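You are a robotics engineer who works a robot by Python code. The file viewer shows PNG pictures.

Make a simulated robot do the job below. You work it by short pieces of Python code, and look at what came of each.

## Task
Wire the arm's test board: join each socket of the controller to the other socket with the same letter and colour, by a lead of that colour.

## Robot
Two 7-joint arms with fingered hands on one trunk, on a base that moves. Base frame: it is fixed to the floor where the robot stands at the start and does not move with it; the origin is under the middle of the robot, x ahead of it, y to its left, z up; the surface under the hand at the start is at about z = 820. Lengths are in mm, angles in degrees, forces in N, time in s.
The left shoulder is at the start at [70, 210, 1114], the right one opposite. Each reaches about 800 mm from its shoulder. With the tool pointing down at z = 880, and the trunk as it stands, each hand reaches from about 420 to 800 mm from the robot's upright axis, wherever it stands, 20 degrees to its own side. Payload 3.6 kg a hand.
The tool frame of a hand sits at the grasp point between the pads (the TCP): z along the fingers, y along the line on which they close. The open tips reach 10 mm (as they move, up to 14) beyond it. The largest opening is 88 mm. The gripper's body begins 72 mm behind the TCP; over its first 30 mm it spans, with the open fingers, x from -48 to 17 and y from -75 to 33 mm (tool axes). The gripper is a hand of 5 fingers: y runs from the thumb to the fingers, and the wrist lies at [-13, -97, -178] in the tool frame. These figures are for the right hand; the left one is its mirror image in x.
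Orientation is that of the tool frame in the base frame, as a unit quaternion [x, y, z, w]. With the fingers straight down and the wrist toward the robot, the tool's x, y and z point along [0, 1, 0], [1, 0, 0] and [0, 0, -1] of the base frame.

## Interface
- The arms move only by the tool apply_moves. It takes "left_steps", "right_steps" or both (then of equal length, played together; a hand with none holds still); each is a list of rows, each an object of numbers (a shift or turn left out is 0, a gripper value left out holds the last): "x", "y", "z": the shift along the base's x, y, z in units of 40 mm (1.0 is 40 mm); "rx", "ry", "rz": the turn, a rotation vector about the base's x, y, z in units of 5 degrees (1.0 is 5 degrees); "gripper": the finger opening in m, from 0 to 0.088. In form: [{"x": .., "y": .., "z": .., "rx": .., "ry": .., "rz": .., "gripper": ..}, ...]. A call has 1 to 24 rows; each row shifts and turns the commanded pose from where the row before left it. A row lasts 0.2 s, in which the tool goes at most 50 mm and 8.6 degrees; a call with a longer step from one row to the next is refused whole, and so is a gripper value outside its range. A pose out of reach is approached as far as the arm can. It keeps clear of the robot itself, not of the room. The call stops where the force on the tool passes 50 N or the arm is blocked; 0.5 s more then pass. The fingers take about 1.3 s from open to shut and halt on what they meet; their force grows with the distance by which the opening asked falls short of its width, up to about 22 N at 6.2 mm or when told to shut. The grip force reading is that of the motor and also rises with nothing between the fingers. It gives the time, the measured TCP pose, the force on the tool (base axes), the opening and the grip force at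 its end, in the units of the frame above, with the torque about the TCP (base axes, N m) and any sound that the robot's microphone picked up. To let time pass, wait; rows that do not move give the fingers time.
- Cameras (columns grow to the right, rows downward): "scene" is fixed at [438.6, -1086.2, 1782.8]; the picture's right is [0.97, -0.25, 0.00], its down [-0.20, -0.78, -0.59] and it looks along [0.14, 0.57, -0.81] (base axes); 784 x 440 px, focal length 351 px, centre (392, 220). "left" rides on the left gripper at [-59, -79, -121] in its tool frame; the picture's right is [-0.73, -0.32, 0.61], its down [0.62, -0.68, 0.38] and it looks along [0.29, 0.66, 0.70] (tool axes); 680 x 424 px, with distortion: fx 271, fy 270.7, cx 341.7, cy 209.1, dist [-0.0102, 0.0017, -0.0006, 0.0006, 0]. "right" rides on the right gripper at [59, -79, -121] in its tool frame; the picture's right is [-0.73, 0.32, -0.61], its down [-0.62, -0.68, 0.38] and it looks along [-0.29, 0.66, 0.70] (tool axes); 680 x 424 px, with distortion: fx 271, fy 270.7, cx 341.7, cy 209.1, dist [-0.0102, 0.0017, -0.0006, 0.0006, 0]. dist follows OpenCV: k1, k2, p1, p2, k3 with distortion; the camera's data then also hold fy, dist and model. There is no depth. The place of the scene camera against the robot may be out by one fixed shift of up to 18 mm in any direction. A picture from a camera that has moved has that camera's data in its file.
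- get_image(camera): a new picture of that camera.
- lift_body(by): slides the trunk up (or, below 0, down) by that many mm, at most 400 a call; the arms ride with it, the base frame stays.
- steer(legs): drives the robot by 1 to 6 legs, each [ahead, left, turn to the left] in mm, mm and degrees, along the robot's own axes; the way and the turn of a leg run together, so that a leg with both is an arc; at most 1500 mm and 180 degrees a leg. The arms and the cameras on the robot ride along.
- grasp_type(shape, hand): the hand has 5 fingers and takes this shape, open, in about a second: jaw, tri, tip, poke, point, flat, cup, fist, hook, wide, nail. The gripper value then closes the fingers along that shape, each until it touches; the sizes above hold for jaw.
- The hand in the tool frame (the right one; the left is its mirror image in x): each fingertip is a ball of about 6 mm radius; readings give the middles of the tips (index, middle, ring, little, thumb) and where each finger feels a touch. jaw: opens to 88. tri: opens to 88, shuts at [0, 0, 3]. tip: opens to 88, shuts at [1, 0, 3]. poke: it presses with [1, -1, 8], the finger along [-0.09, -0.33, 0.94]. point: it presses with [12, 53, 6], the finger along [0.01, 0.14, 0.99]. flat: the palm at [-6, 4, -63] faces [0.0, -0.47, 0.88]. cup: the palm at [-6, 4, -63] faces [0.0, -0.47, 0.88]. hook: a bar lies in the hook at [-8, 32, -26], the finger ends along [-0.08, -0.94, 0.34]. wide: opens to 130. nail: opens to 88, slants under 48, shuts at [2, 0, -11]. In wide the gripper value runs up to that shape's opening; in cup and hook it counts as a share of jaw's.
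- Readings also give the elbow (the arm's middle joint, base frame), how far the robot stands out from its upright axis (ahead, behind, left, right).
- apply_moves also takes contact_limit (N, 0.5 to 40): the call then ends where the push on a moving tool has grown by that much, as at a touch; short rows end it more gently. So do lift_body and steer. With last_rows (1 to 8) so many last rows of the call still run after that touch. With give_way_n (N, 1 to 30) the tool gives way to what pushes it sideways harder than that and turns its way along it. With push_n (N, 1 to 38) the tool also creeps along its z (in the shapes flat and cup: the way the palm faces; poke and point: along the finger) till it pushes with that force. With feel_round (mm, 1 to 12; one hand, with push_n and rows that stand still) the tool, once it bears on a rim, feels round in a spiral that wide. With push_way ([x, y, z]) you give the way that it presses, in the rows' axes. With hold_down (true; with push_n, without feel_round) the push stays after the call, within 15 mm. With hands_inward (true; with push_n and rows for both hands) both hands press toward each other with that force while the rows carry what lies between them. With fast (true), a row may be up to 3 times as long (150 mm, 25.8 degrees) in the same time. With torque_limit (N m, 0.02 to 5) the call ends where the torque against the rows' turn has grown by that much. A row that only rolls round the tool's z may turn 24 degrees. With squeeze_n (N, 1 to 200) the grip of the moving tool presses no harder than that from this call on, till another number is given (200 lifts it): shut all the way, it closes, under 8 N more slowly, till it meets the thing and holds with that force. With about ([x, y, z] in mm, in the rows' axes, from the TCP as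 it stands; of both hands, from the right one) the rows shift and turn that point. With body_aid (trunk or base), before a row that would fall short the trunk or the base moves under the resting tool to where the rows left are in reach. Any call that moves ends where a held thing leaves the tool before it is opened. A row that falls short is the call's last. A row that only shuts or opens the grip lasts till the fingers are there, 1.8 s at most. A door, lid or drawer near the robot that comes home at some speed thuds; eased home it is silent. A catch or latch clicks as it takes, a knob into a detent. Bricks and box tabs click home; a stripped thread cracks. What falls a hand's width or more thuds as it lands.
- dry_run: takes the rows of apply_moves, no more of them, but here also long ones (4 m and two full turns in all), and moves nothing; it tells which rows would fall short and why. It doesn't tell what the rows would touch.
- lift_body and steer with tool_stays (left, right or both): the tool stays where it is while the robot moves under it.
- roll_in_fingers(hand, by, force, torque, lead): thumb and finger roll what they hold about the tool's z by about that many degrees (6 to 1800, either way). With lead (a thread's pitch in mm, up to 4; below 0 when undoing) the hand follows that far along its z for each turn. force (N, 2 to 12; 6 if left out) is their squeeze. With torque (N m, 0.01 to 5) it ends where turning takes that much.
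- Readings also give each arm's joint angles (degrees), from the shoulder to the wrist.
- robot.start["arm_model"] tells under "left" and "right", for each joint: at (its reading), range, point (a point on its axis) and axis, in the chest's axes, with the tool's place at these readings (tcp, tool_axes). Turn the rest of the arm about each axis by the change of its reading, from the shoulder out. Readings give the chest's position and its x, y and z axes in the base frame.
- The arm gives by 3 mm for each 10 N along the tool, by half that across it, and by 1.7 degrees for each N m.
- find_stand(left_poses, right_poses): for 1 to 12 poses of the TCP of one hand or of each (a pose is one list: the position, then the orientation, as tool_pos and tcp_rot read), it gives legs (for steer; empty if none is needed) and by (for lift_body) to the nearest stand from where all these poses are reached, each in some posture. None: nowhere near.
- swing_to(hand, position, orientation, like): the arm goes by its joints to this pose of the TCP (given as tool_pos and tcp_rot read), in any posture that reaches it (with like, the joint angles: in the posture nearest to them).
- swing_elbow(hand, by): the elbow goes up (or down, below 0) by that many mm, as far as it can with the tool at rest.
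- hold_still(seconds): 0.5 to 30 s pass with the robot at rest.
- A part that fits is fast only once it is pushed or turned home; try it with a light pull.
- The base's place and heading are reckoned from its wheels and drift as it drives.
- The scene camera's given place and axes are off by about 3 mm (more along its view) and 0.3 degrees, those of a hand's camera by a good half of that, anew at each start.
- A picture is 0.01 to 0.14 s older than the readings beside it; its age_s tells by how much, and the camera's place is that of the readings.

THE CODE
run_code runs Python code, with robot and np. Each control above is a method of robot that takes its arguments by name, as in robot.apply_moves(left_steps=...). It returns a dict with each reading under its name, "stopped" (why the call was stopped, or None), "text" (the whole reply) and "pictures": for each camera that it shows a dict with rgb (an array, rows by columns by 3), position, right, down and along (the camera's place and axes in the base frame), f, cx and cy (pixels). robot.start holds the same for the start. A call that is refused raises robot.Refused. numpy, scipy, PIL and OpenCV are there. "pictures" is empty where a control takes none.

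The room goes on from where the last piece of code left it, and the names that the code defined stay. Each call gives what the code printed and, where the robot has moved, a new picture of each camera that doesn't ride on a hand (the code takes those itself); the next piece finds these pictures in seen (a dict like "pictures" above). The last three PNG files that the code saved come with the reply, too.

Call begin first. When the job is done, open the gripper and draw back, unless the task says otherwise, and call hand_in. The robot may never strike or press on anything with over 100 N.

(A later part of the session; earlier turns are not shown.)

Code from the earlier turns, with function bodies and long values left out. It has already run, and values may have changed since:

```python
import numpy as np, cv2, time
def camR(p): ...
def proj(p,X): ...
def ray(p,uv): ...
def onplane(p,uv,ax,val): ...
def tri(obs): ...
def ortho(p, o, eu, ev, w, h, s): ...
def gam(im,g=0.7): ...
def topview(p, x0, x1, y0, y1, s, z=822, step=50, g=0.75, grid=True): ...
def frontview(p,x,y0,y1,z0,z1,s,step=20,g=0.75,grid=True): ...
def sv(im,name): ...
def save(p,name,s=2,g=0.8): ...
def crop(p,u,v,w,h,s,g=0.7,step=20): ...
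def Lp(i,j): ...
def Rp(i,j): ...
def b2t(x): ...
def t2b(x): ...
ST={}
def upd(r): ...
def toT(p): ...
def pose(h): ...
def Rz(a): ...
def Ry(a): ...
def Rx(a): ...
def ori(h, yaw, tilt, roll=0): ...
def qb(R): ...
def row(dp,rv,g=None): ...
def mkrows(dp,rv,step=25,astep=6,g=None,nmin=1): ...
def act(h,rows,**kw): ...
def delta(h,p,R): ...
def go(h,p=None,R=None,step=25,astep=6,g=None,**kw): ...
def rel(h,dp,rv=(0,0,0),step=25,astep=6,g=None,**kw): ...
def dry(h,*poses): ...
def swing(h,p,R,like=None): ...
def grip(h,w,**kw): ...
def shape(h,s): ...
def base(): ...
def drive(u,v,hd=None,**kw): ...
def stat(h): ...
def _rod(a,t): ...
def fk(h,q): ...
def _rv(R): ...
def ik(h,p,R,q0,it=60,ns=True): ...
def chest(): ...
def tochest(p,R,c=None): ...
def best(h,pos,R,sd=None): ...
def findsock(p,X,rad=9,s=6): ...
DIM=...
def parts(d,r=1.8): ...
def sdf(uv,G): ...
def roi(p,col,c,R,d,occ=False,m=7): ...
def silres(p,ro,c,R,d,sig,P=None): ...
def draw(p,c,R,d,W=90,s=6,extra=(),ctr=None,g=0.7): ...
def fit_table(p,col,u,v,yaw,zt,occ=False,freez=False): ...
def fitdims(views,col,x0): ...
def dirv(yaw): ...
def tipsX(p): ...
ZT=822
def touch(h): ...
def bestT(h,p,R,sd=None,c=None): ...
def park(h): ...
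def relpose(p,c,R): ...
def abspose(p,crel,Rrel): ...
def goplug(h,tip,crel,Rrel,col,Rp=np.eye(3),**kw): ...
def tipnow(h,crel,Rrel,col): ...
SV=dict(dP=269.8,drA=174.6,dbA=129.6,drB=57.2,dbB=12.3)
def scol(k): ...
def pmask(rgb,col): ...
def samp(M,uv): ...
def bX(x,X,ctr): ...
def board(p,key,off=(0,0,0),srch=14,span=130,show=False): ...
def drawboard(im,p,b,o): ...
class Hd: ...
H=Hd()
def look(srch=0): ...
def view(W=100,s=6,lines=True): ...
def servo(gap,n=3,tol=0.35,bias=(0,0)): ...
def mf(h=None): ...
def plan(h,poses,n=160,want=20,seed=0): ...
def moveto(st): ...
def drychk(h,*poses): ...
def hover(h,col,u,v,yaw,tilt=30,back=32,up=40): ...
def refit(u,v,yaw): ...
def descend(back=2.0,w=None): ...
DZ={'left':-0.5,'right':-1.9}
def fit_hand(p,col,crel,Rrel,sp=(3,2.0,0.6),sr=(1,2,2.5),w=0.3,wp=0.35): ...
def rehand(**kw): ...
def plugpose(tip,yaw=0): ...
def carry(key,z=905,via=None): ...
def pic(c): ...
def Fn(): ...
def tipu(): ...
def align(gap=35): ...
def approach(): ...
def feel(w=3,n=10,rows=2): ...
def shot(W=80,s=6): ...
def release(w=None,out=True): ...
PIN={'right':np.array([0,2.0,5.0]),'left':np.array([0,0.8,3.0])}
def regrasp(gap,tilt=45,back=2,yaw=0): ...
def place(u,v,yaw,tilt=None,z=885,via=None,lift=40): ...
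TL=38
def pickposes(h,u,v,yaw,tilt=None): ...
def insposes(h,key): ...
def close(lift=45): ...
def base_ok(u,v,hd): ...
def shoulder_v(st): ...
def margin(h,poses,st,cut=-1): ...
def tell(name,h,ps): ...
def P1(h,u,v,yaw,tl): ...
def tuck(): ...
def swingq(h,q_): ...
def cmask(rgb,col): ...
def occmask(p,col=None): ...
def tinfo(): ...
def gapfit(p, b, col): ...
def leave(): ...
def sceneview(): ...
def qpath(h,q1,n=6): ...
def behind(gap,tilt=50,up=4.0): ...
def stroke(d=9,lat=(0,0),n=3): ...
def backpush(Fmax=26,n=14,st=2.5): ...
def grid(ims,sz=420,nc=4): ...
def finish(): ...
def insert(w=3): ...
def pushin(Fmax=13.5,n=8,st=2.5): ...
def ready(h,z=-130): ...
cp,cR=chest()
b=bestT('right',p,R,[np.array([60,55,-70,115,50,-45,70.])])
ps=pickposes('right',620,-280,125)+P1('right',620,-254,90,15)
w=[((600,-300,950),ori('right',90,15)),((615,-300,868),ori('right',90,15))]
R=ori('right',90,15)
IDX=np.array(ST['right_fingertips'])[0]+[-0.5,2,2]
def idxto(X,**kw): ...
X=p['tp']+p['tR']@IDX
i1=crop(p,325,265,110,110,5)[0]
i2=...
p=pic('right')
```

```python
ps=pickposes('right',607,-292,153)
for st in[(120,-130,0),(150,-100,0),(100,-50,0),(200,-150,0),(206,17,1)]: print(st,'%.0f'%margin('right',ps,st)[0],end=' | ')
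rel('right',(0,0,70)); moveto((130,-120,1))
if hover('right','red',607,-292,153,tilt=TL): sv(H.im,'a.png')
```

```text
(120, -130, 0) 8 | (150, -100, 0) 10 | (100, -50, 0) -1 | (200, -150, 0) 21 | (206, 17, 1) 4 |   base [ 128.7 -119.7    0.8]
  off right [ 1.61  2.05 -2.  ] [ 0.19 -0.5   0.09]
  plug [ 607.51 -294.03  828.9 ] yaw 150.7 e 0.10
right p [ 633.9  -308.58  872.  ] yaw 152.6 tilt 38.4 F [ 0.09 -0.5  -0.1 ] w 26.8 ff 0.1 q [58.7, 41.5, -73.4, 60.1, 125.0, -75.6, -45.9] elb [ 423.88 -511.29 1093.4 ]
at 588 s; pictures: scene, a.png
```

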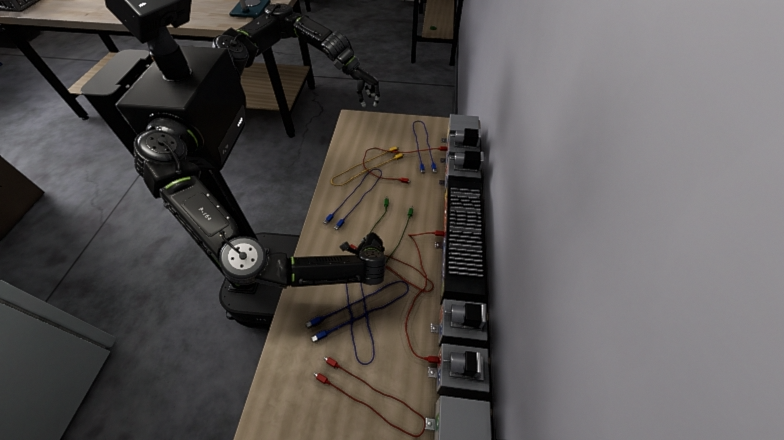

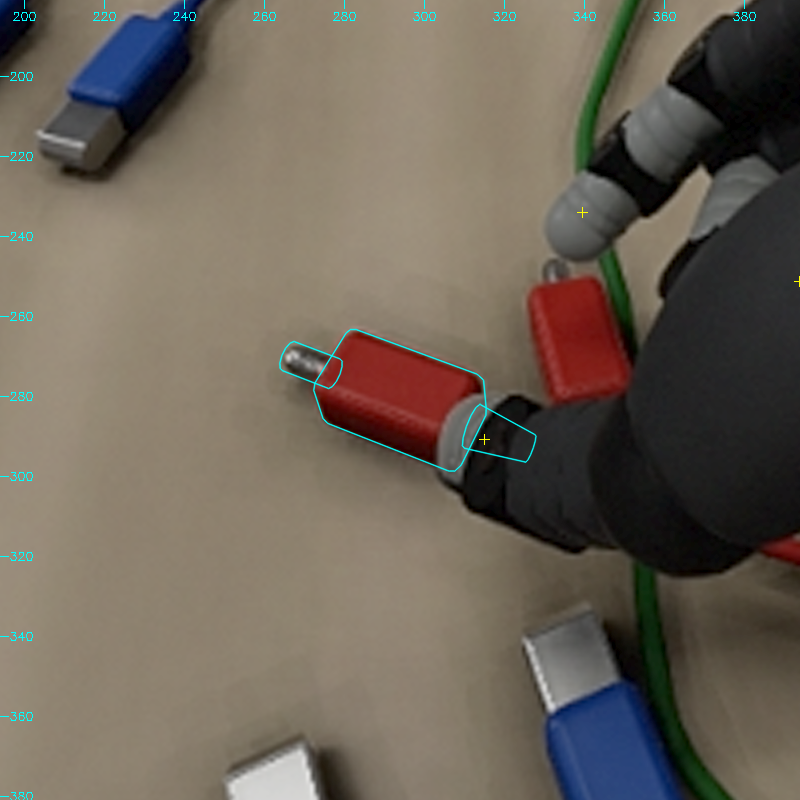

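```python
def mid(tip,yaw):
    w=plugpose(tip,yaw)
    if not drychk(H.h,w): return False
    r=go(H.h,*w,step=15,astep=5,contact_limit=6); return not r['stopped']
def shift(st):
    u,v,hd=st; r=drive(u,v,hd,tool_stays=H.h); print('  base',np.round(base(),1)); stat(H.h); return not(r and r['stopped'])
if descend():
    close(); i1=H.im2; i2=H.im3
    if mid((630,-320,900),130) and mid((700,-380,905),85) and shift((206,15,1)) and carry('drC',z=900,via=[((790,-460,905),40)]):
        rehand(sp=(3,2,0.6),sr=(5,12,8)); look(); sv(grid([i1,i2,H.im3]),'a.png'); save(H.p,'b.png',1.2)
else: sv(H.im2,'a.png')
```

```text
down: touch True tips z 830.4 829.7 plug-pinch [-1.34  6.12 -0.69] dyaw -1.5 e 0.12
at 592 s; pictures: scene, a.png
```

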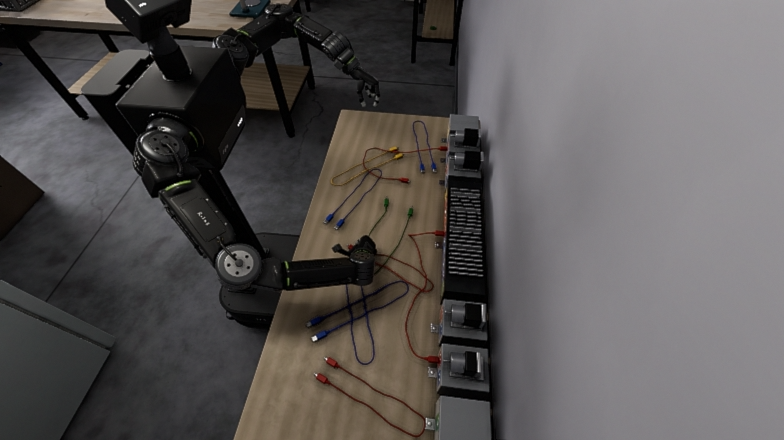

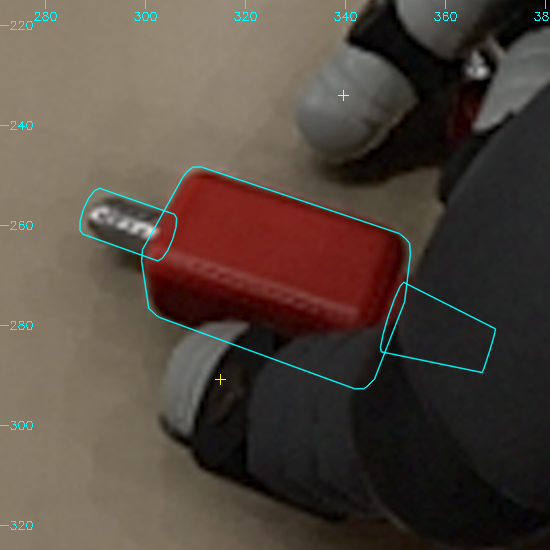

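```python
lib20=r'''
def touchdown(dz=18):
    h=H.h; d=DIM[H.col]
    r=upd(robot.apply_moves(**{h+'_steps':mkrows((0,0,-dz),(0,0,0),1.5)},contact_limit=3))
    p=pic(h); H.p=p; T=p['tp']+p['tips']@p['tR'].T
    zt=min(T[0,2],T[4,2])-6.8
    c,y,e=fit_table(p,H.col,H.c[0],H.c[1],H.yaw,ZT+DZ[h] if abs(zt-ZT)>3.5 else zt+DZ[h],occmask(p))
    m=p['tp']+p['tR']@PIN[h]; o=Rz(-y)@(c-m)
    print('  down: touch',bool(r['stopped']),'tips z %.1f %.1f'%(T[0,2],T[4,2]),'plug-pinch',o,'dyaw %.1f e %.2f'%(y-H.yaw,e))
    H.c2,H.yaw2,H.o,H.zt=c,y,o,zt; H.im2=draw(p,c,Rz(y),d,110,5,tipsX(p))
    return bool(r['stopped']) and abs(zt-ZT)<3.5 and e<0.2
def centre(ok=True):
    for i in range(3):
        e=H.o[:2]-[1.0,0]
        if not ok or np.abs(e).max()>9: return False
        if abs(e[0])<2.5 and abs(e[1])<2.5: return True
        H.c=H.c2
        rel(H.h,Rz(H.yaw2)@np.r_[e*0.85,0]+[0,0,3],step=3); ok=touchdown(9)
    return ok and np.abs(H.o[:2]-[1,0]).max()<3.5
def descend(w=None):
    h=H.h; R=ori(h,H.yaw,H.tilt); pg=H.c-1.0*dirv(H.yaw)-R@PIN[h]*[1,1,0]; pg[2]=ZT+7
    go(h,pg+[0,0,26],R,g=w,step=15); go(h,pg+[0,0,13],R,step=7,contact_limit=5)
    return centre(touchdown())
def mid(tip,yaw):
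    w=plugpose(tip,yaw)
    if not drychk(H.h,w): return False
    r=go(H.h,*w,step=15,astep=5,contact_limit=6); return not r['stopped']
def shift(st):
    u,v,hd=st; r=drive(u,v,hd,tool_stays=H.h); print('  base',np.round(base(),1)); stat(H.h); return not(r and r['stopped'])
'''
open('lib20.py','w').write(lib20); exec(lib20)
H.c=H.c2; rel('right',(0,0,2))
if centre(touchdown(8)):
    close(); i1=H.im2; i2=H.im3
    if mid((630,-320,900),130) and mid((700,-380,905),85) and shift((206,15,1)) and carry('drC',z=900,via=[((790,-460,905),40)]):
        rehand(sp=(3,2,0.6),sr=(5,12,8)); look(); sv(grid([i1,i2,H.im3]),'a.png'); save(H.p,'b.png',1.2)
else: sv(H.im2,'a.png')
```

```text
down: touch True tips z 830.4 829.7 plug-pinch [-0.83  7.88 -0.09] dyaw -0.6 e 0.13
  down: touch True tips z 831.8 831.1 plug-pinch [ 0.18  1.71 -0.12] dyaw -0.1 e 0.07
  shut: w 11.2 ff 13.0 17.7 [[2.5, 8.7, 1.8], None, None, None, [-0.7, -4.8, 2.2]]
  in-hand change [-1.64  2.25 -0.15 -0.02  1.62  0.9 ] w 11.0
  crel [-1.31 -0.25  4.32] ff 10.2
  base [205.5   6.5   0.6]
right p [ 694.94 -411.18  908.2 ] yaw 84.5 tilt 39.4 F [-0.67  0.06 -0.7 ] w 11.0 ff 9.8 q [34.9, 84.1, -62.3, 86.0, 147.0, -28.9, -24.5] elb [ 325.25 -503.54 1175.2 ]
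right p [ 826.56 -489.13  875.4 ] yaw -0.9 tilt 39.6 F [-0.63 -0.03 -1.  ] w 11.8 ff 10.2 q [46.0, 56.8, -61.6, 75.5, 15.6, -62.5, 142.2] elb [ 426.82 -442.04 1089.3 ]
  look: tip-socket [-34.54  12.38  13.6 ] ang [-0.   -0.44  0.67] S [ 886.03 -500.93  856.92] n 130 rms 0.22
  in-hand change [ 0.4   0.47 -0.05 -0.02 -0.58 -1.21] w 11.8
  look: tip-socket [-34.22  12.36  13.83] ang [-0.09 -1.01 -0.63] S [ 886.1  -500.93  856.88] n 127 rms 0.22
at 622 s; pictures: scene, a.png, b.png
```

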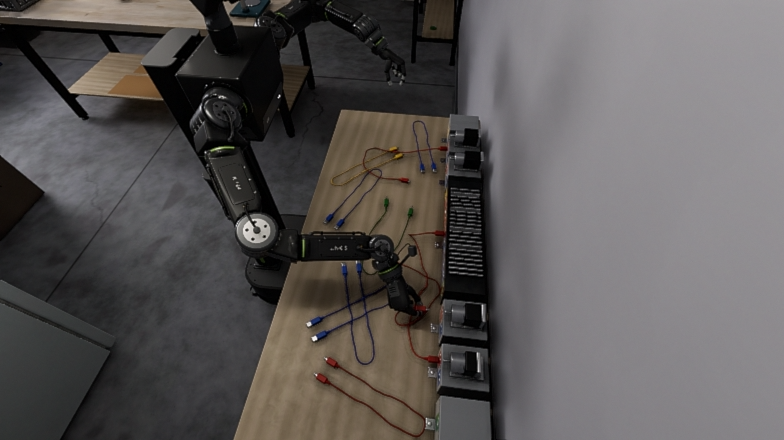

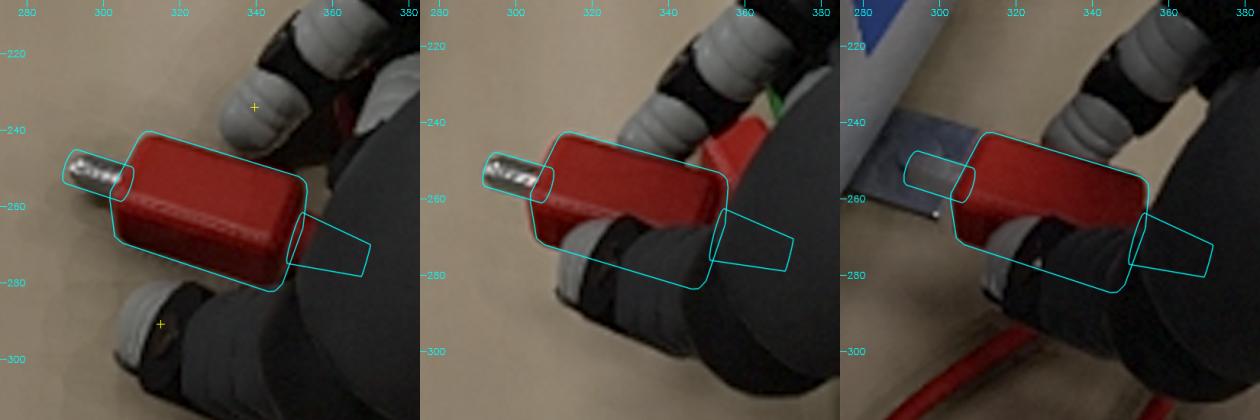

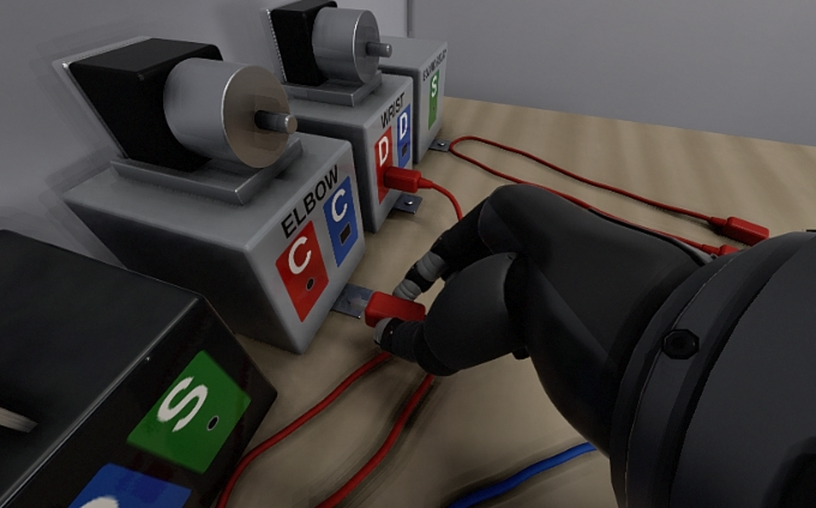

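```python
lib21=r'''
def carry(key,z=905,via=None):
    H.key=key; h=H.h; p0,R0=pose(h); o=np.r_[H.off[:2],0]
    way=[(np.r_[p0[:2],max(z,p0[2])],R0)]+[plugpose(t,y) for t,y in(via or [])]+[plugpose(o+(838,SV[key],z),0),plugpose(o+(850,SV[key],872),0)]
    if not drychk(h,*way): return False
    for w in way:
        r=go(h,*w,step=15,astep=5,contact_limit=6)
        if r['stopped']: stat(h); return False
    H.off=np.r_[H.off[:2],DZ[h]-1]; stat(h); look(16); return True
'''
open('lib21.py','w').write(lib21); exec(lib21)
b2=board(H.p,'drC',H.off,0,span=50); print(b2['S'],b2['n'],b2['rms'],b2['x']); b3=board(H.p,'cS',H.off,0,span=50); print(b3['x'],b3['n'],b3['rms'],H.b['x'])
insert()
```

```text
[ 885.72 -500.64  857.3 ] 64 0.10337997434094114 [-12.28 -10.84  -4.7    0.11   0.04  -0.41  -0.01]
[-10.95 -11.27  -4.96   0.04   0.43  -0.3   -0.42] 44 0.22861864382105596 [-11.9  -11.13  -5.12   0.1    0.22  -0.68  -0.09]
  in-hand change [-0.08 -0.05 -0.01  0.03  0.02  0.04] w 11.8
  look: tip-socket [-29.35  -1.    -1.17] ang [-0.22 -0.09  0.41] S [ 884.51 -500.98  858.5 ] n 112 rms 0.20
  approach: S [array([ 884.51, -500.98,  858.5 ]), array([ 885.67, -501.42,  858.25])] to go [15.93 -0.93 -0.45]
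  touch True tip-S [-1.33 -0.44 -0.85] F [-0.69  0.29  0.36] ff 13.2 None
  feel: 8.1s stopped in row 2 (right hand): it sank and bears again, or is held from two sides; the commanded pose is now the measured one went [array([5.28, 1.32, 3.9 ])] tip-S [3.51 1.25 2.51] F [-6.34  0.44  0.76] ff 22.1 None
at 637 s; pictures: scene, a.png
```

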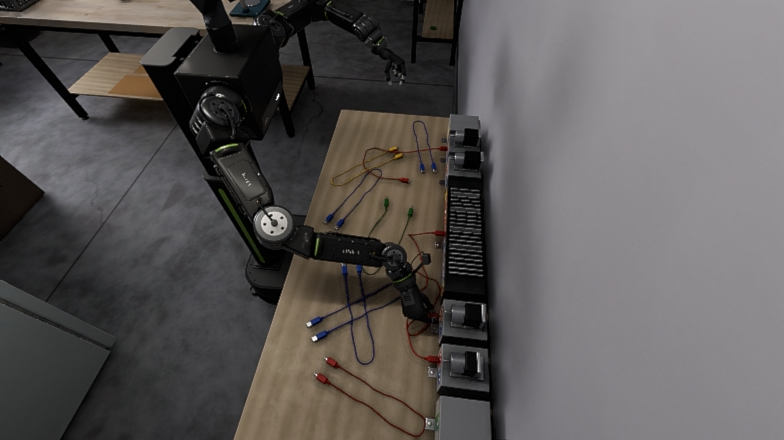

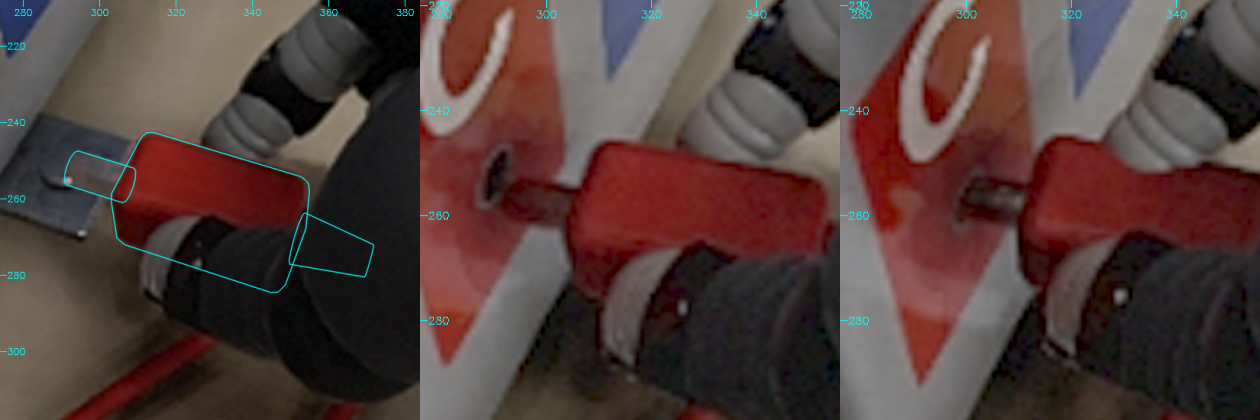

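```python
print(ST['right_touch']); ims=[]
for d in[(0,-0.5,-2),(0.5,-0.5,-2),(1,0,-1.5)]:
    stroke(d[0],d[1:],n=1); ims.append(shot())
print(ST['right_touch']); sv(grid(ims),'a.png')
```

```text
[[-0.3, 9.3, 2.3], None, None, None, [-0.8, -4.7, 2.1]]
    [4.6 1.3 1.6] F [-7.3  3.7  2.7] skew 2.3  
    [ 3.8 -0.5  1.1] F [-10.5   3.7   4.2] skew 1.2  
    [ 3.6  1.3 -0.8] F [-9.8  4.3  4.8] skew 0.6  
[[0.3, 8.2, 3.1], None, None, None, [-0.2, -5.8, 2.1]]
at 638 s; pictures: scene, a.png
```

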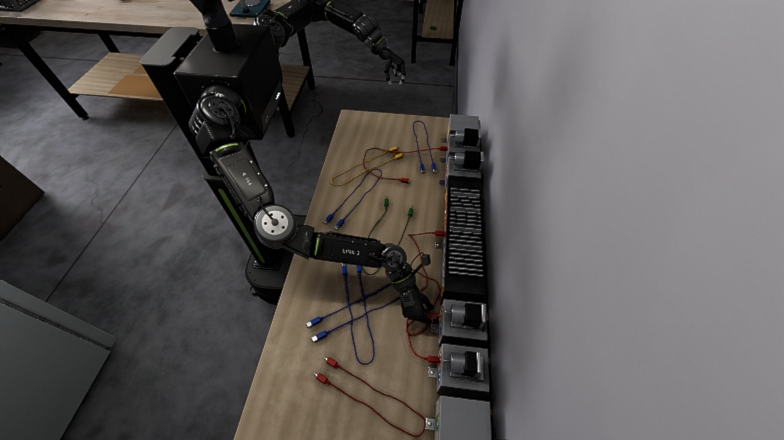

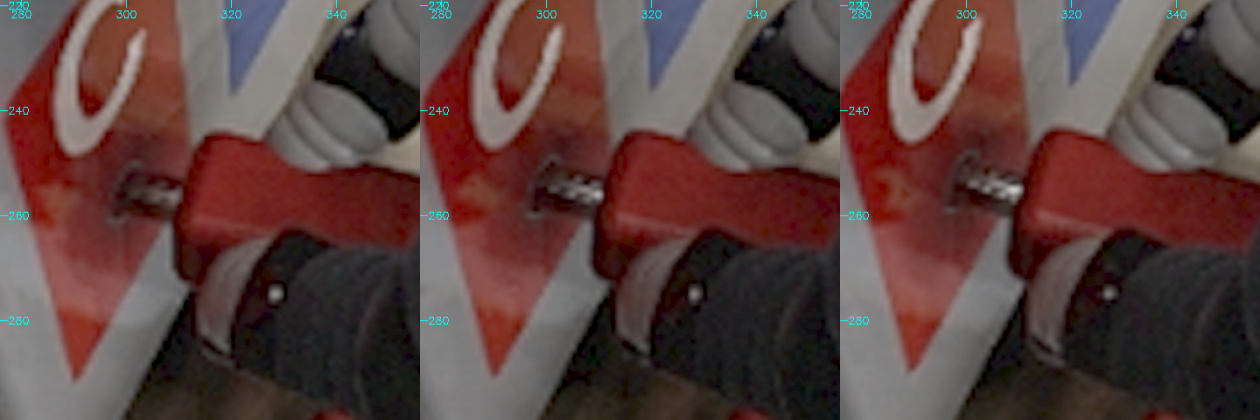

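```python
lib22=r'''
def relax():
    for i in range(5):
        F=Fn()-H.F0
        if np.abs(F[1:]).max()<1.6 and F[0]>-5: break
        rel(H.h,np.clip([min(F[0]+3,0)*0.3,F[1]*0.3,F[2]*0.4],-2.5,2.5))
def backfinish():
    relax(); release(); b=board(H.p,H.key,H.off,4); H.gap=gapfit(H.p,b,H.col); print('  released: gap',H.gap); H.ims.append(H.im4); s=None
    if 1.5<H.gap<9 and behind(H.gap):
        H.ims.append(H.im2); s=backpush(); H.ims.append(shot(100,5)); leave(); H.ims.append(H.im4)
    print('  RESULT',H.key,'snap',s,'gap',H.gap)
'''
open('lib22.py','w').write(lib22); exec(lib22)
H.ims=[]; backfinish(); sv(grid(H.ims),'a.png')
```

```text
eased F [-0.72  1.46  0.66] tip-S [ 1.92  4.54 -0.38]
  released: gap 6.25
  tips [1.8 2.7 2. ] [ 0.2 -4.1  0.6] 12.1 tilt 50
  RESULT drC snap None gap 6.25
at 651 s; pictures: scene, a.png
```

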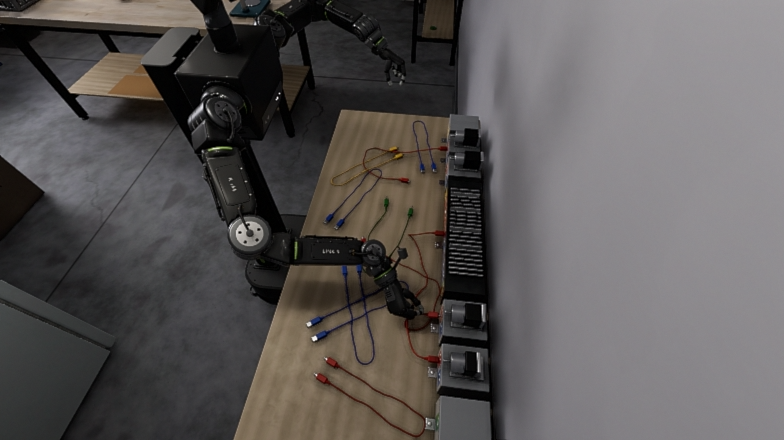

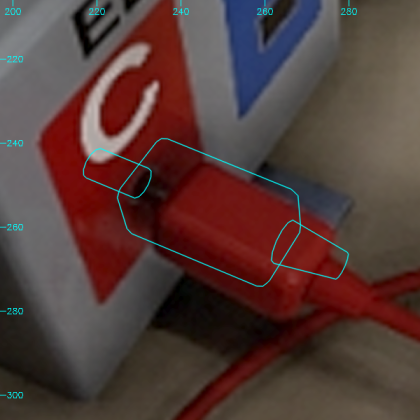

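```python
for w in(8,6.5,5.5):
    grip('right',20); grip('right',w); T=np.array(ST['right_fingertips']); print(w,ST['right_gripper_width'],T[0],T[4],ST['right_finger_force'],ST.get('right_touch'))
    if T[0,1]-T[4,1]<17: break
```

```text
8 8.7 [0.5 7.9 3.1] [ 0.2 -7.6  1.7] 0.0 [[1.5, 8.2, 1.7], None, None, None, [2.5, -5.6, 2.3]]
at 653 s; pictures: scene
```

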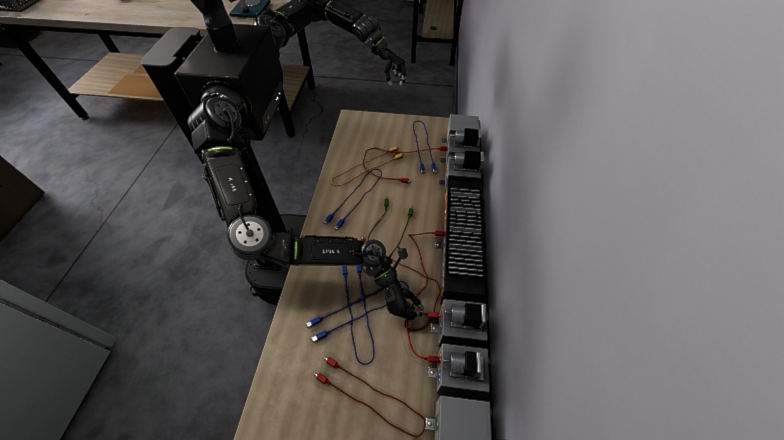

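```python
src=open('lib18.py').read()
i=src.index('def behind'); j=src.index('def stroke')
f=src[i:j].replace("; grip(h,20)\n    for w in(7,3.5):\n        grip(h,w); T=np.array(ST[h+'_fingertips'])\n        if T[0,1]-T[4,1]<17.5: break",
"\n    w=9.0\n    for it in range(4):\n        T=np.array(ST[h+'_fingertips']); sep=T[0,1]-T[4,1]\n        if 13<sep<18 and ST[h+'_finger_force']<2: break\n        if it: w=float(np.clip(w-(sep-16.3),4.5,13))\n        grip(h,20); grip(h,w); T=np.array(ST[h+'_fingertips'])")
print('w=9.0' in f)
f+='''
def upd(r):
    for k,v in r.items():
        if k not in('pictures',): ST[k]=v
    for h in('left','right'):
        if h+'_tool_pos' in r and h+'_touch' not in r: ST[h+'_touch']=None
    return r
def backonly():
    s=None
    if behind(H.gap):
        H.ims.append(H.im2); s=backpush(); H.ims.append(shot(100,5)); leave(); H.ims.append(H.im4)
    print('  RESULT',H.key,'snap',s,'gap',H.gap)
'''
open('lib23.py','w').write(f); exec(f)
H.p=pic('right'); H.ims=[]; backonly(); sv(grid(H.ims),'a.png')
```

```text
True
  tips [0.2 7.9 4.1] [ 0.  -9.9  2.5] 0.1 tilt 50
  behind: off by [-0.05  0.31  0.4 ] n 113
    [ 0.2 -1.4 -0.8] F [-2.7 -1.1 -0.1] skew 1.4  
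    [ 2.4 -2.7 -0.7] F [-8.1 -1.2  0.3] skew 2.9  
    [ 4.6 -1.8  0.3] F [-8.4 -0.5  0.6] skew 1.4  
    [ 5.8 -4.4 -0.1] F [-13.   -1.1   1.9] skew 0.8  
    [ 7.4 -4.3  0.2] F [-12.9  -2.    1.5] skew 2.6  
    [10.7 -3.8  2. ] F [-15.5  -1.6   3.7] skew 2.5  snap
  off right [ 0.41 -2.86 -0.94] [0.06 0.22 0.15]
  gap 1.5
  RESULT drC snap snap gap 1.5
at 671 s; pictures: scene, a.png
```

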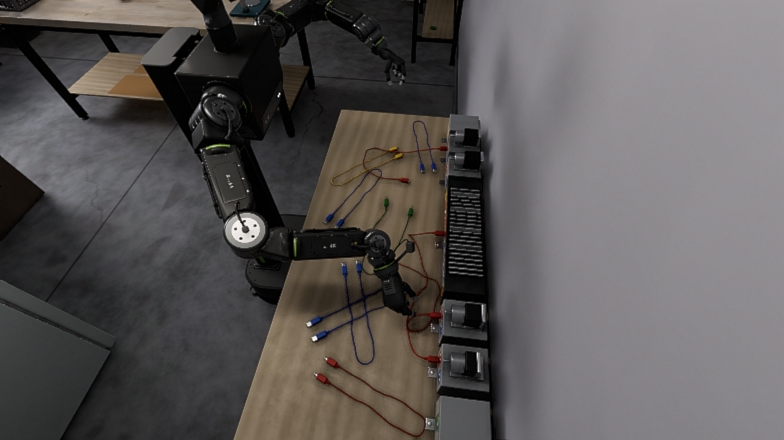

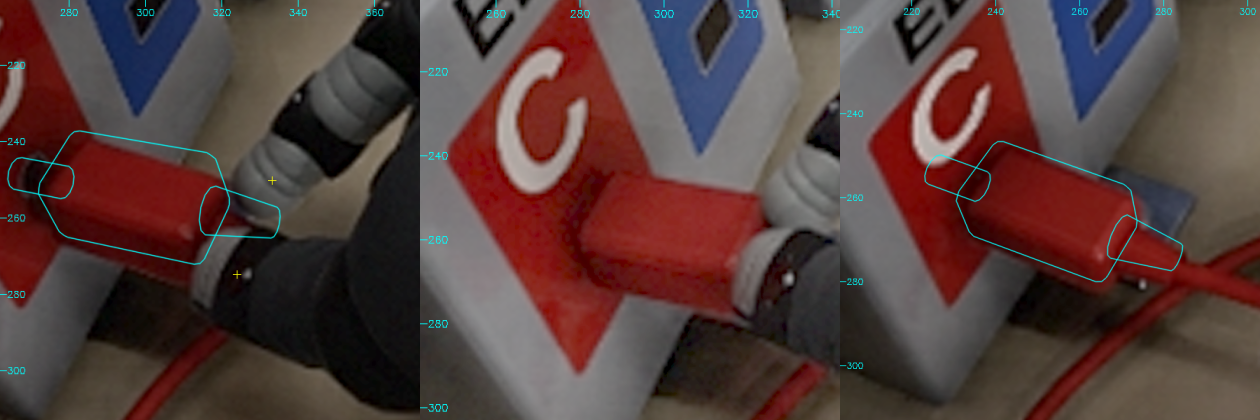

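```python
go('right',(760,-520,950),ori('right',60,30)); go('right',(730,-520,950),ori('right',85,35)); p=pic('right'); stat('right')
sv(topview(p,580,900,-560,-160,3,z=824,g=0.65),'a.png')
```

```text
right p [ 731.89 -518.61  949.2 ] yaw 85.0 tilt 34.9 F [-0.68  0.38 -0.5 ] w 24.3 ff 0.1 q [46.5, 74.2, -54.9, 54.5, 133.5, -55.3, -25.6] elb [ 370.13 -484.02 1150.7 ]
at 676 s; pictures: scene, a.png
```

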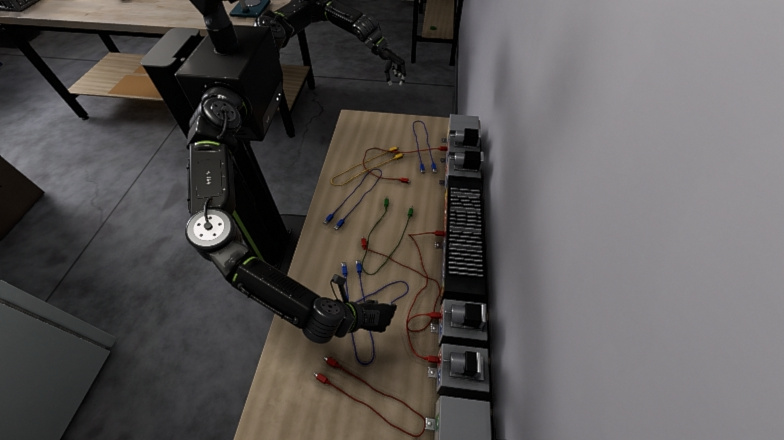

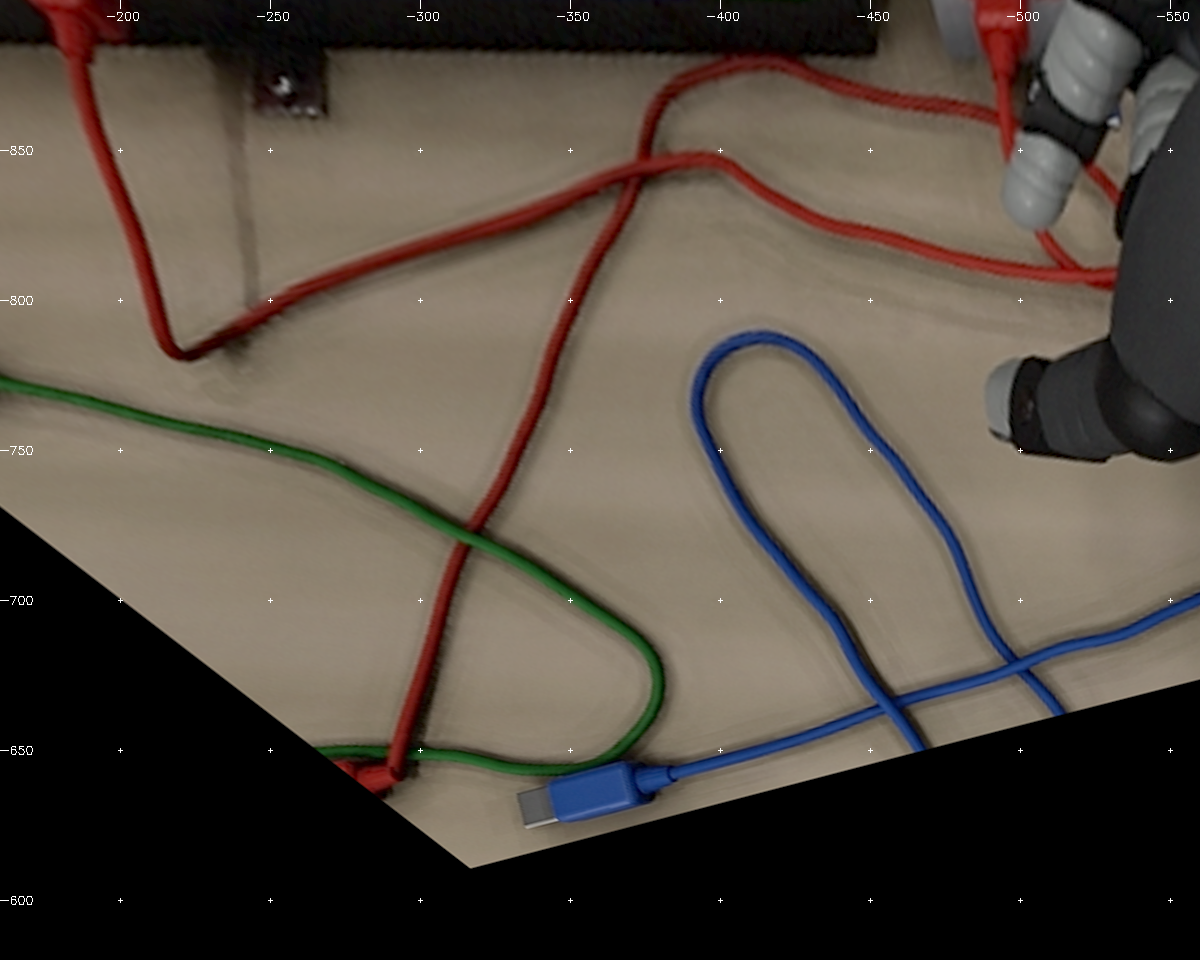

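```python
go('right',(740,-300,930),ori('right',80,35))
if hover('right','green',772,-130,82,tilt=TL) and descend():
    close(); i1=H.im2; i2=H.im3
    ok=place(745,-560,0,z=900,via=[((800,-250,905),60),((800,-420,905),20)]); print(ok)
    rel('right',(-30,0,10)); p=pic('right'); c,y,e=fit_table(p,'green',745,-560,0,ZT-2,occmask(p)); print(c,y,e)
    sv(grid([i1,i2,draw(p,c,Rz(y),DIM['green'],200,3)]),'a.png')
else: sv(grid([H.im,H.im2]),'a.png')
```

```text
plug [ 774.59 -132.37  828.9 ] yaw 80.2 e 0.06
right p [ 766.15 -162.88  869.8 ] yaw 82.3 tilt 38.0 F [-1.02  0.14 -0.6 ] w 24.6 ff 0.1 q [43.2, 55.2, -66.4, 98.4, 45.9, -28.3, 73.3] elb [ 423.75 -434.22 1078.3 ]
  down: touch True tips z 828.4 828.7 plug-pinch [ 0.38  0.86 -0.02] dyaw -0.0 e 0.08
  shut: w 10.9 ff 22.0 22.0 [[2.1, 5.4, 2.6], None, None, None, [0.2, -8.6, 2.6]]
  in-hand change [ 0.46  3.57 -0.25 -0.01  2.53  0.85] w 8.7
  crel [ 0.48 -1.57  5.71] ff 21.8
  set down True [ 740.85 -562.57  829.1 ]
True
[ 751.75 -564.35  826.9 ] 3.5657563178296576 0.09525948860515862
at 720 s; pictures: scene, a.png
```

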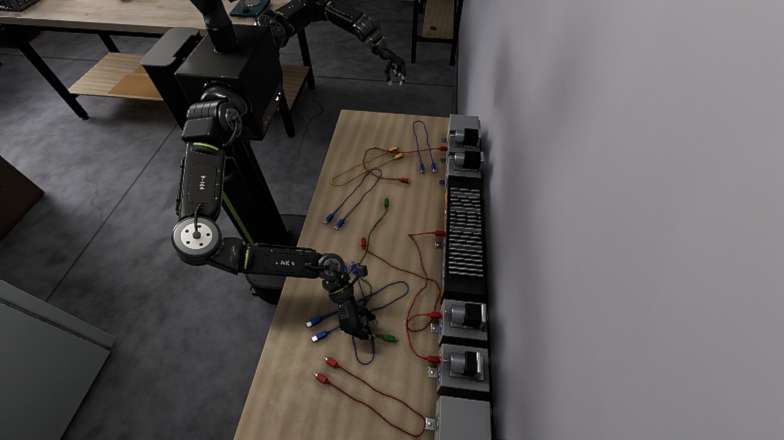

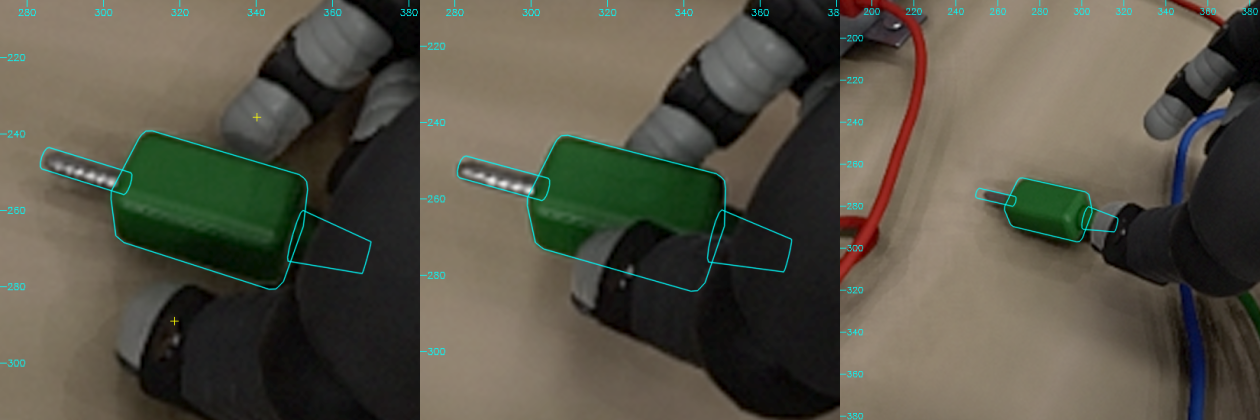

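```python
go('right',(680,-450,930),ori('right',60,25)); go('right',(625,-320,875),ori('right',90,20)); p=pic('right'); stat('right')
sv(topview(p,590,720,-330,-190,5.5,z=827,step=10),'a.png')
```

```text
off right [ 0.85 -1.48 -5.5 ] [ 0.36  0.06 -0.22]
right p [ 624.15 -318.52  880.5 ] yaw 90.2 tilt 19.6 F [1.71 0.03 0.3 ] w 22.9 ff 0.0 q [-10.1, 89.7, -24.8, 118.4, 52.0, -20.1, 56.5] elb [ 304.04 -509.17 1194.  ]
at 725 s; pictures: scene, a.png
```

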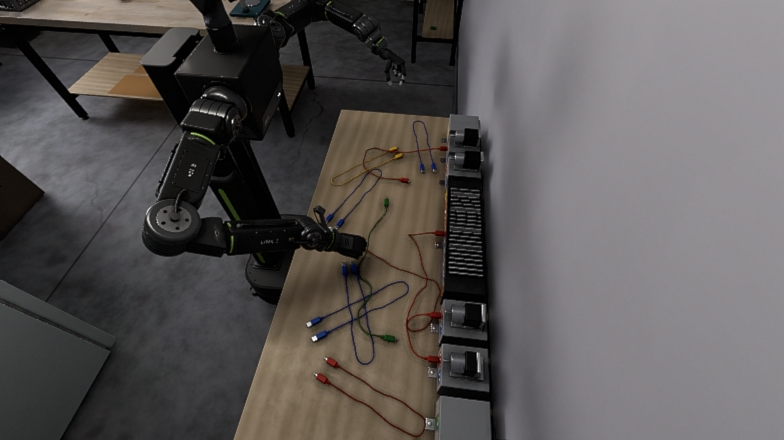

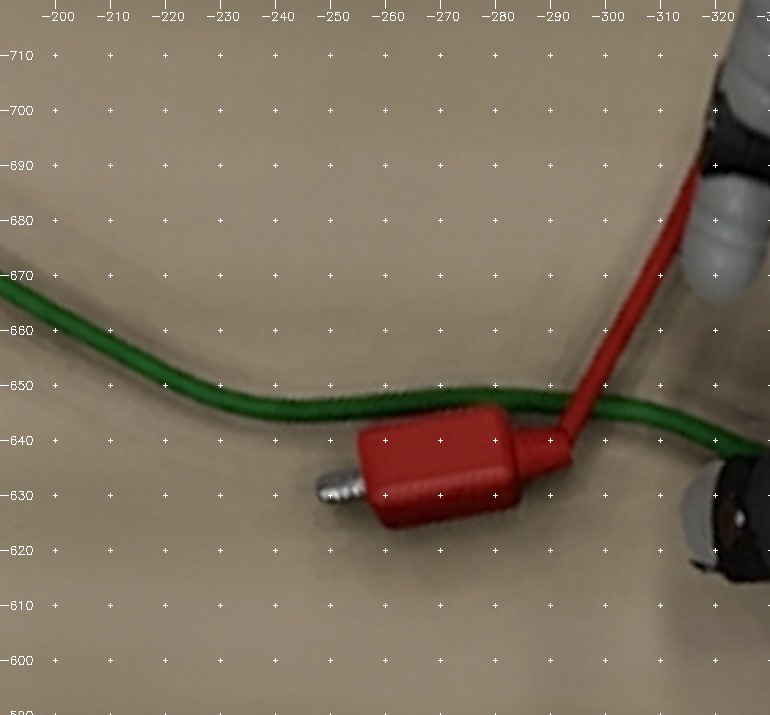

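```python
def nudge(h,R,pts):
    IDX=np.array(ST[h+'_fingertips'])[0]+(PIN[h]-[0.5,0,3])
    def to(X,**kw): return go(h,np.array(X,float)-R@IDX,R,**kw)
    to((*pts[0],850),step=10); to((*pts[0],838),step=4); to((*pts[0],836),step=4)
    r=upd(robot.apply_moves(**{h+'_steps':mkrows((0,0,-16),(0,0,0),1.5)},contact_limit=3)); p=pic(h); X=p['tp']+p['tR']@IDX; print('  index at',X)
    H.im2=crop(p,325 if h=='right' else 358,265,110,110,5)[0]
    if X[2]<831:
        for t in pts[1:]: to((t[0],t[1],X[2]+1),step=4,contact_limit=5)
        d=np.array(pts[-2])-pts[-1]; rel(h,np.r_[d/np.linalg.norm(d)*3,0])
    rel(h,(0,0,32),step=8)
nudge('right',ori('right',90,15),[(639.5,-248),(632,-252),(622,-253),(611,-258)])
go('right',(615,-315,872),ori('right',100,20)); p=pic('right')
sv(np.hstack([H.im2,cv2.resize(topview(p,570,690,-320,-200,5,z=828,step=20),(550,550))]),'a.png')
```

```text
off right [0.46 1.16 3.68] [-0.02 -0.2   0.04]
  index at [ 639.5  -247.69  824.03]
at 738 s; pictures: scene, a.png
```

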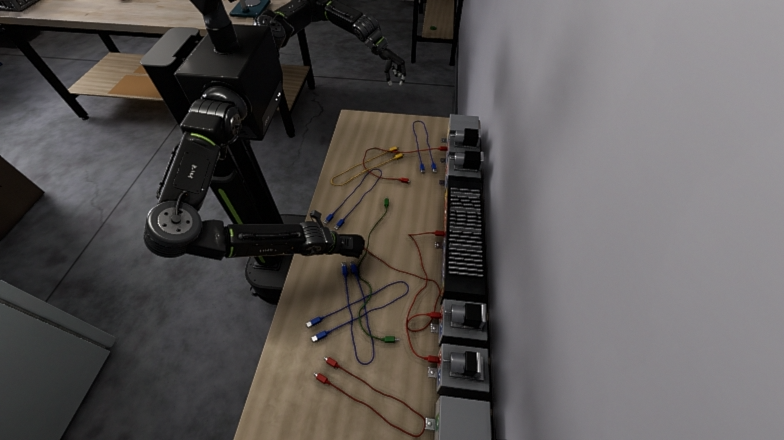

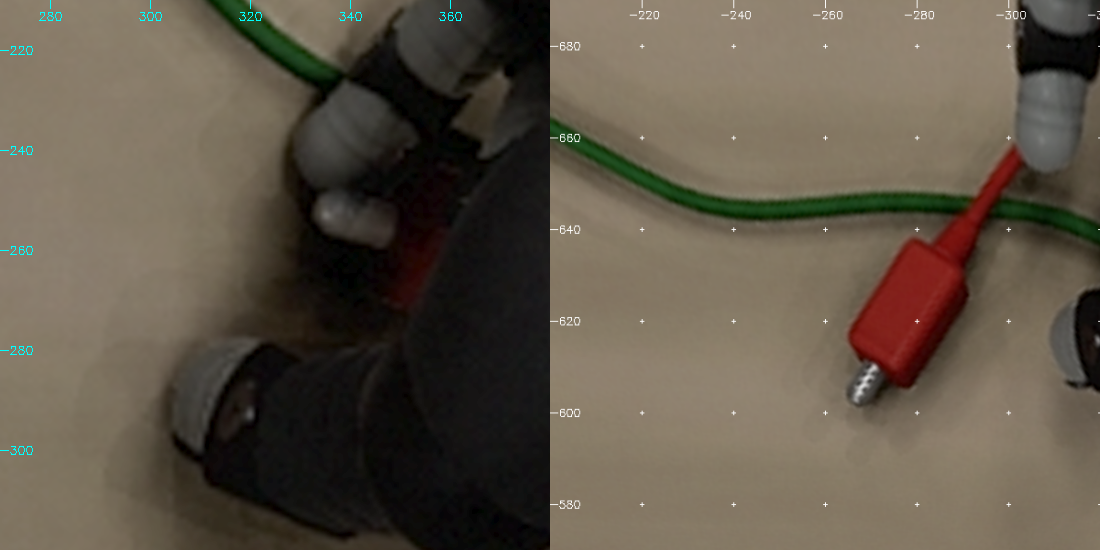

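```python
lib24=r'''
_bok=base_ok if '_bok' not in globals() else _bok
def base_ok(u,v,hd): return _bok(u-H.off[0],v-H.off[1],hd)
def pathok(a,b):
    a=np.array(a,float); b=np.array(b,float)
    return all(base_ok(*(a[:2]+(b[:2]-a[:2])*t),a[2]) for t in np.linspace(0.1,1,10)) and all(base_ok(b[0],b[1],a[2]+(b[2]-a[2])*t) for t in np.linspace(0,1,8))
def insposes(h,key):
    R=ori(h,0,TL-2); o=np.r_[H.off[:2],0]; return [(o+[825,SV[key],880.],R),(o+[885,SV[key],862.],R)]
'''
open('lib24.py','w').write(lib24); exec(lib24)
s1=(190,-140,0); s2=(135,255,22)
print(margin('right',pickposes('right',621,-278,148),s1)[0],margin('right',insposes('right','crC'),s2)[0],pathok(s1,s2),[round(margin('right',P1('right',690,-240,70,38),s)[0]) for s in(s1,(160,50,0),(135,255,0),s2)])
rel('right',(0,0,60)); moveto(s1)
if hover('right','red',621,-278,148,tilt=TL) and descend():
    close(); i1=H.im2; i2=H.im3; sv(grid([i1,i2]),'a.png')
else: sv(grid([H.im,H.im2]),'a.png')
```

```text
22.29471316752501 18.39499151040698 True [32, 46, 29, 4]
  base [ 190.5 -133.4   -0.1]
  plug [ 621.51 -279.34  828.9 ] yaw 146.9 e 0.10
right p [ 649.42 -292.83  870.1 ] yaw 148.0 tilt 38.1 F [ 0.08  0.89 -0.5 ] w 23.7 ff 0.0 q [43.5, 45.6, -56.6, 80.1, 111.6, -69.4, -31.5] elb [ 429.63 -547.05 1056.  ]
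  down: touch True tips z 827.4 828.7 plug-pinch [ 0.81  0.7  -0.92] dyaw 0.4 e 0.05
  shut: w 8.2 ff 21.6 21.6 [[0.5, 7.3, 2.6], None, None, None, [0.3, -8.5, 2.3]]
  in-hand change [ 0.48  2.39 -0.19 -0.02  0.36 -1.13] w 8.2
  crel [ 0.3  -0.39  6.65] ff 22.0
at 752 s; pictures: scene, a.png
```

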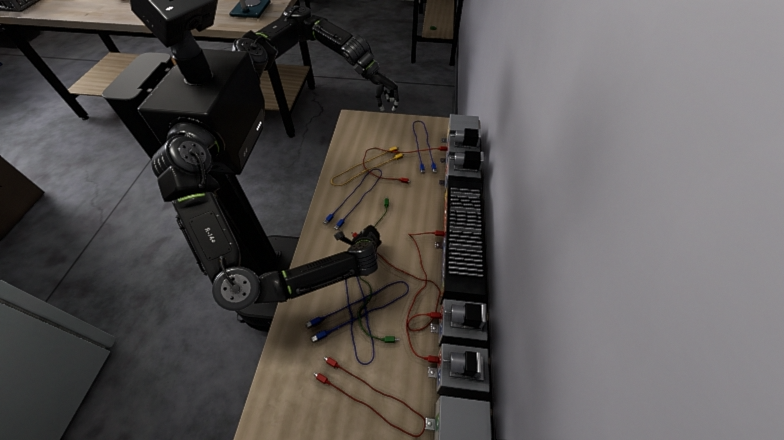

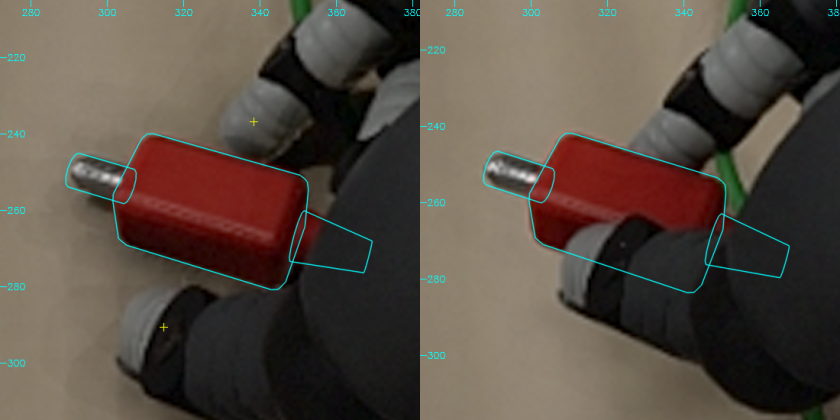

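```python
ok=mid((650,-250,893),120) and mid((730,-165,893),75) and shift((135,255,0)) and mid((790,-165,893),35) and shift((135,255,22)) and carry('crC',z=885)
if ok:
    rehand(sp=(3,2,0.6),sr=(5,12,8)); look(); sv(grid([H.im3,crop(H.p,300,250,340,340,2)[0]],500),'a.png')
```

```text
base [132.5 259.2  -0.1]
right p [ 721.23 -189.4   896.5 ] yaw 75.1 tilt 38.6 F [-0.16  0.69  0.8 ] w 7.3 ff 22.4 q [36.2, 60.8, -40.1, 61.1, 111.1, -40.6, -3.4] elb [ 316.26 -210.63 1094.5 ]
  base [129.5 258.   21.8]
right p [ 767.79 -178.56  898.4 ] yaw 35.9 tilt 38.5 F [-0.13  0.06 -0.3 ] w 7.3 ff 21.8 q [7.1, 98.2, -54.3, 91.3, -0.9, -22.5, 174.0] elb [ 404.05 -192.65 1237.7 ]
right p [ 811.94 -190.37  876.9 ] yaw 0.7 tilt 38.8 F [-0.81 -0.96 -0.2 ] w 7.3 ff 21.6 q [16.5, 76.1, -40.0, 81.2, 21.5, -61.2, 152.6] elb [ 430.11 -168.16 1133.4 ]
  look: tip-socket [-49.09   6.91  14.14] ang [ 0.2  -0.25  0.8 ] S [ 886.91 -195.84  858.43] n 196 rms 0.18
  in-hand change [-0.65  0.5  -0.07 -0.7   0.81 -1.19] w 7.3
  look: tip-socket [-49.79   6.93  13.77] ang [-0.52  0.58 -0.43] S [ 886.95 -195.85  858.41] n 193 rms 0.18
at 782 s; pictures: scene, a.png
```

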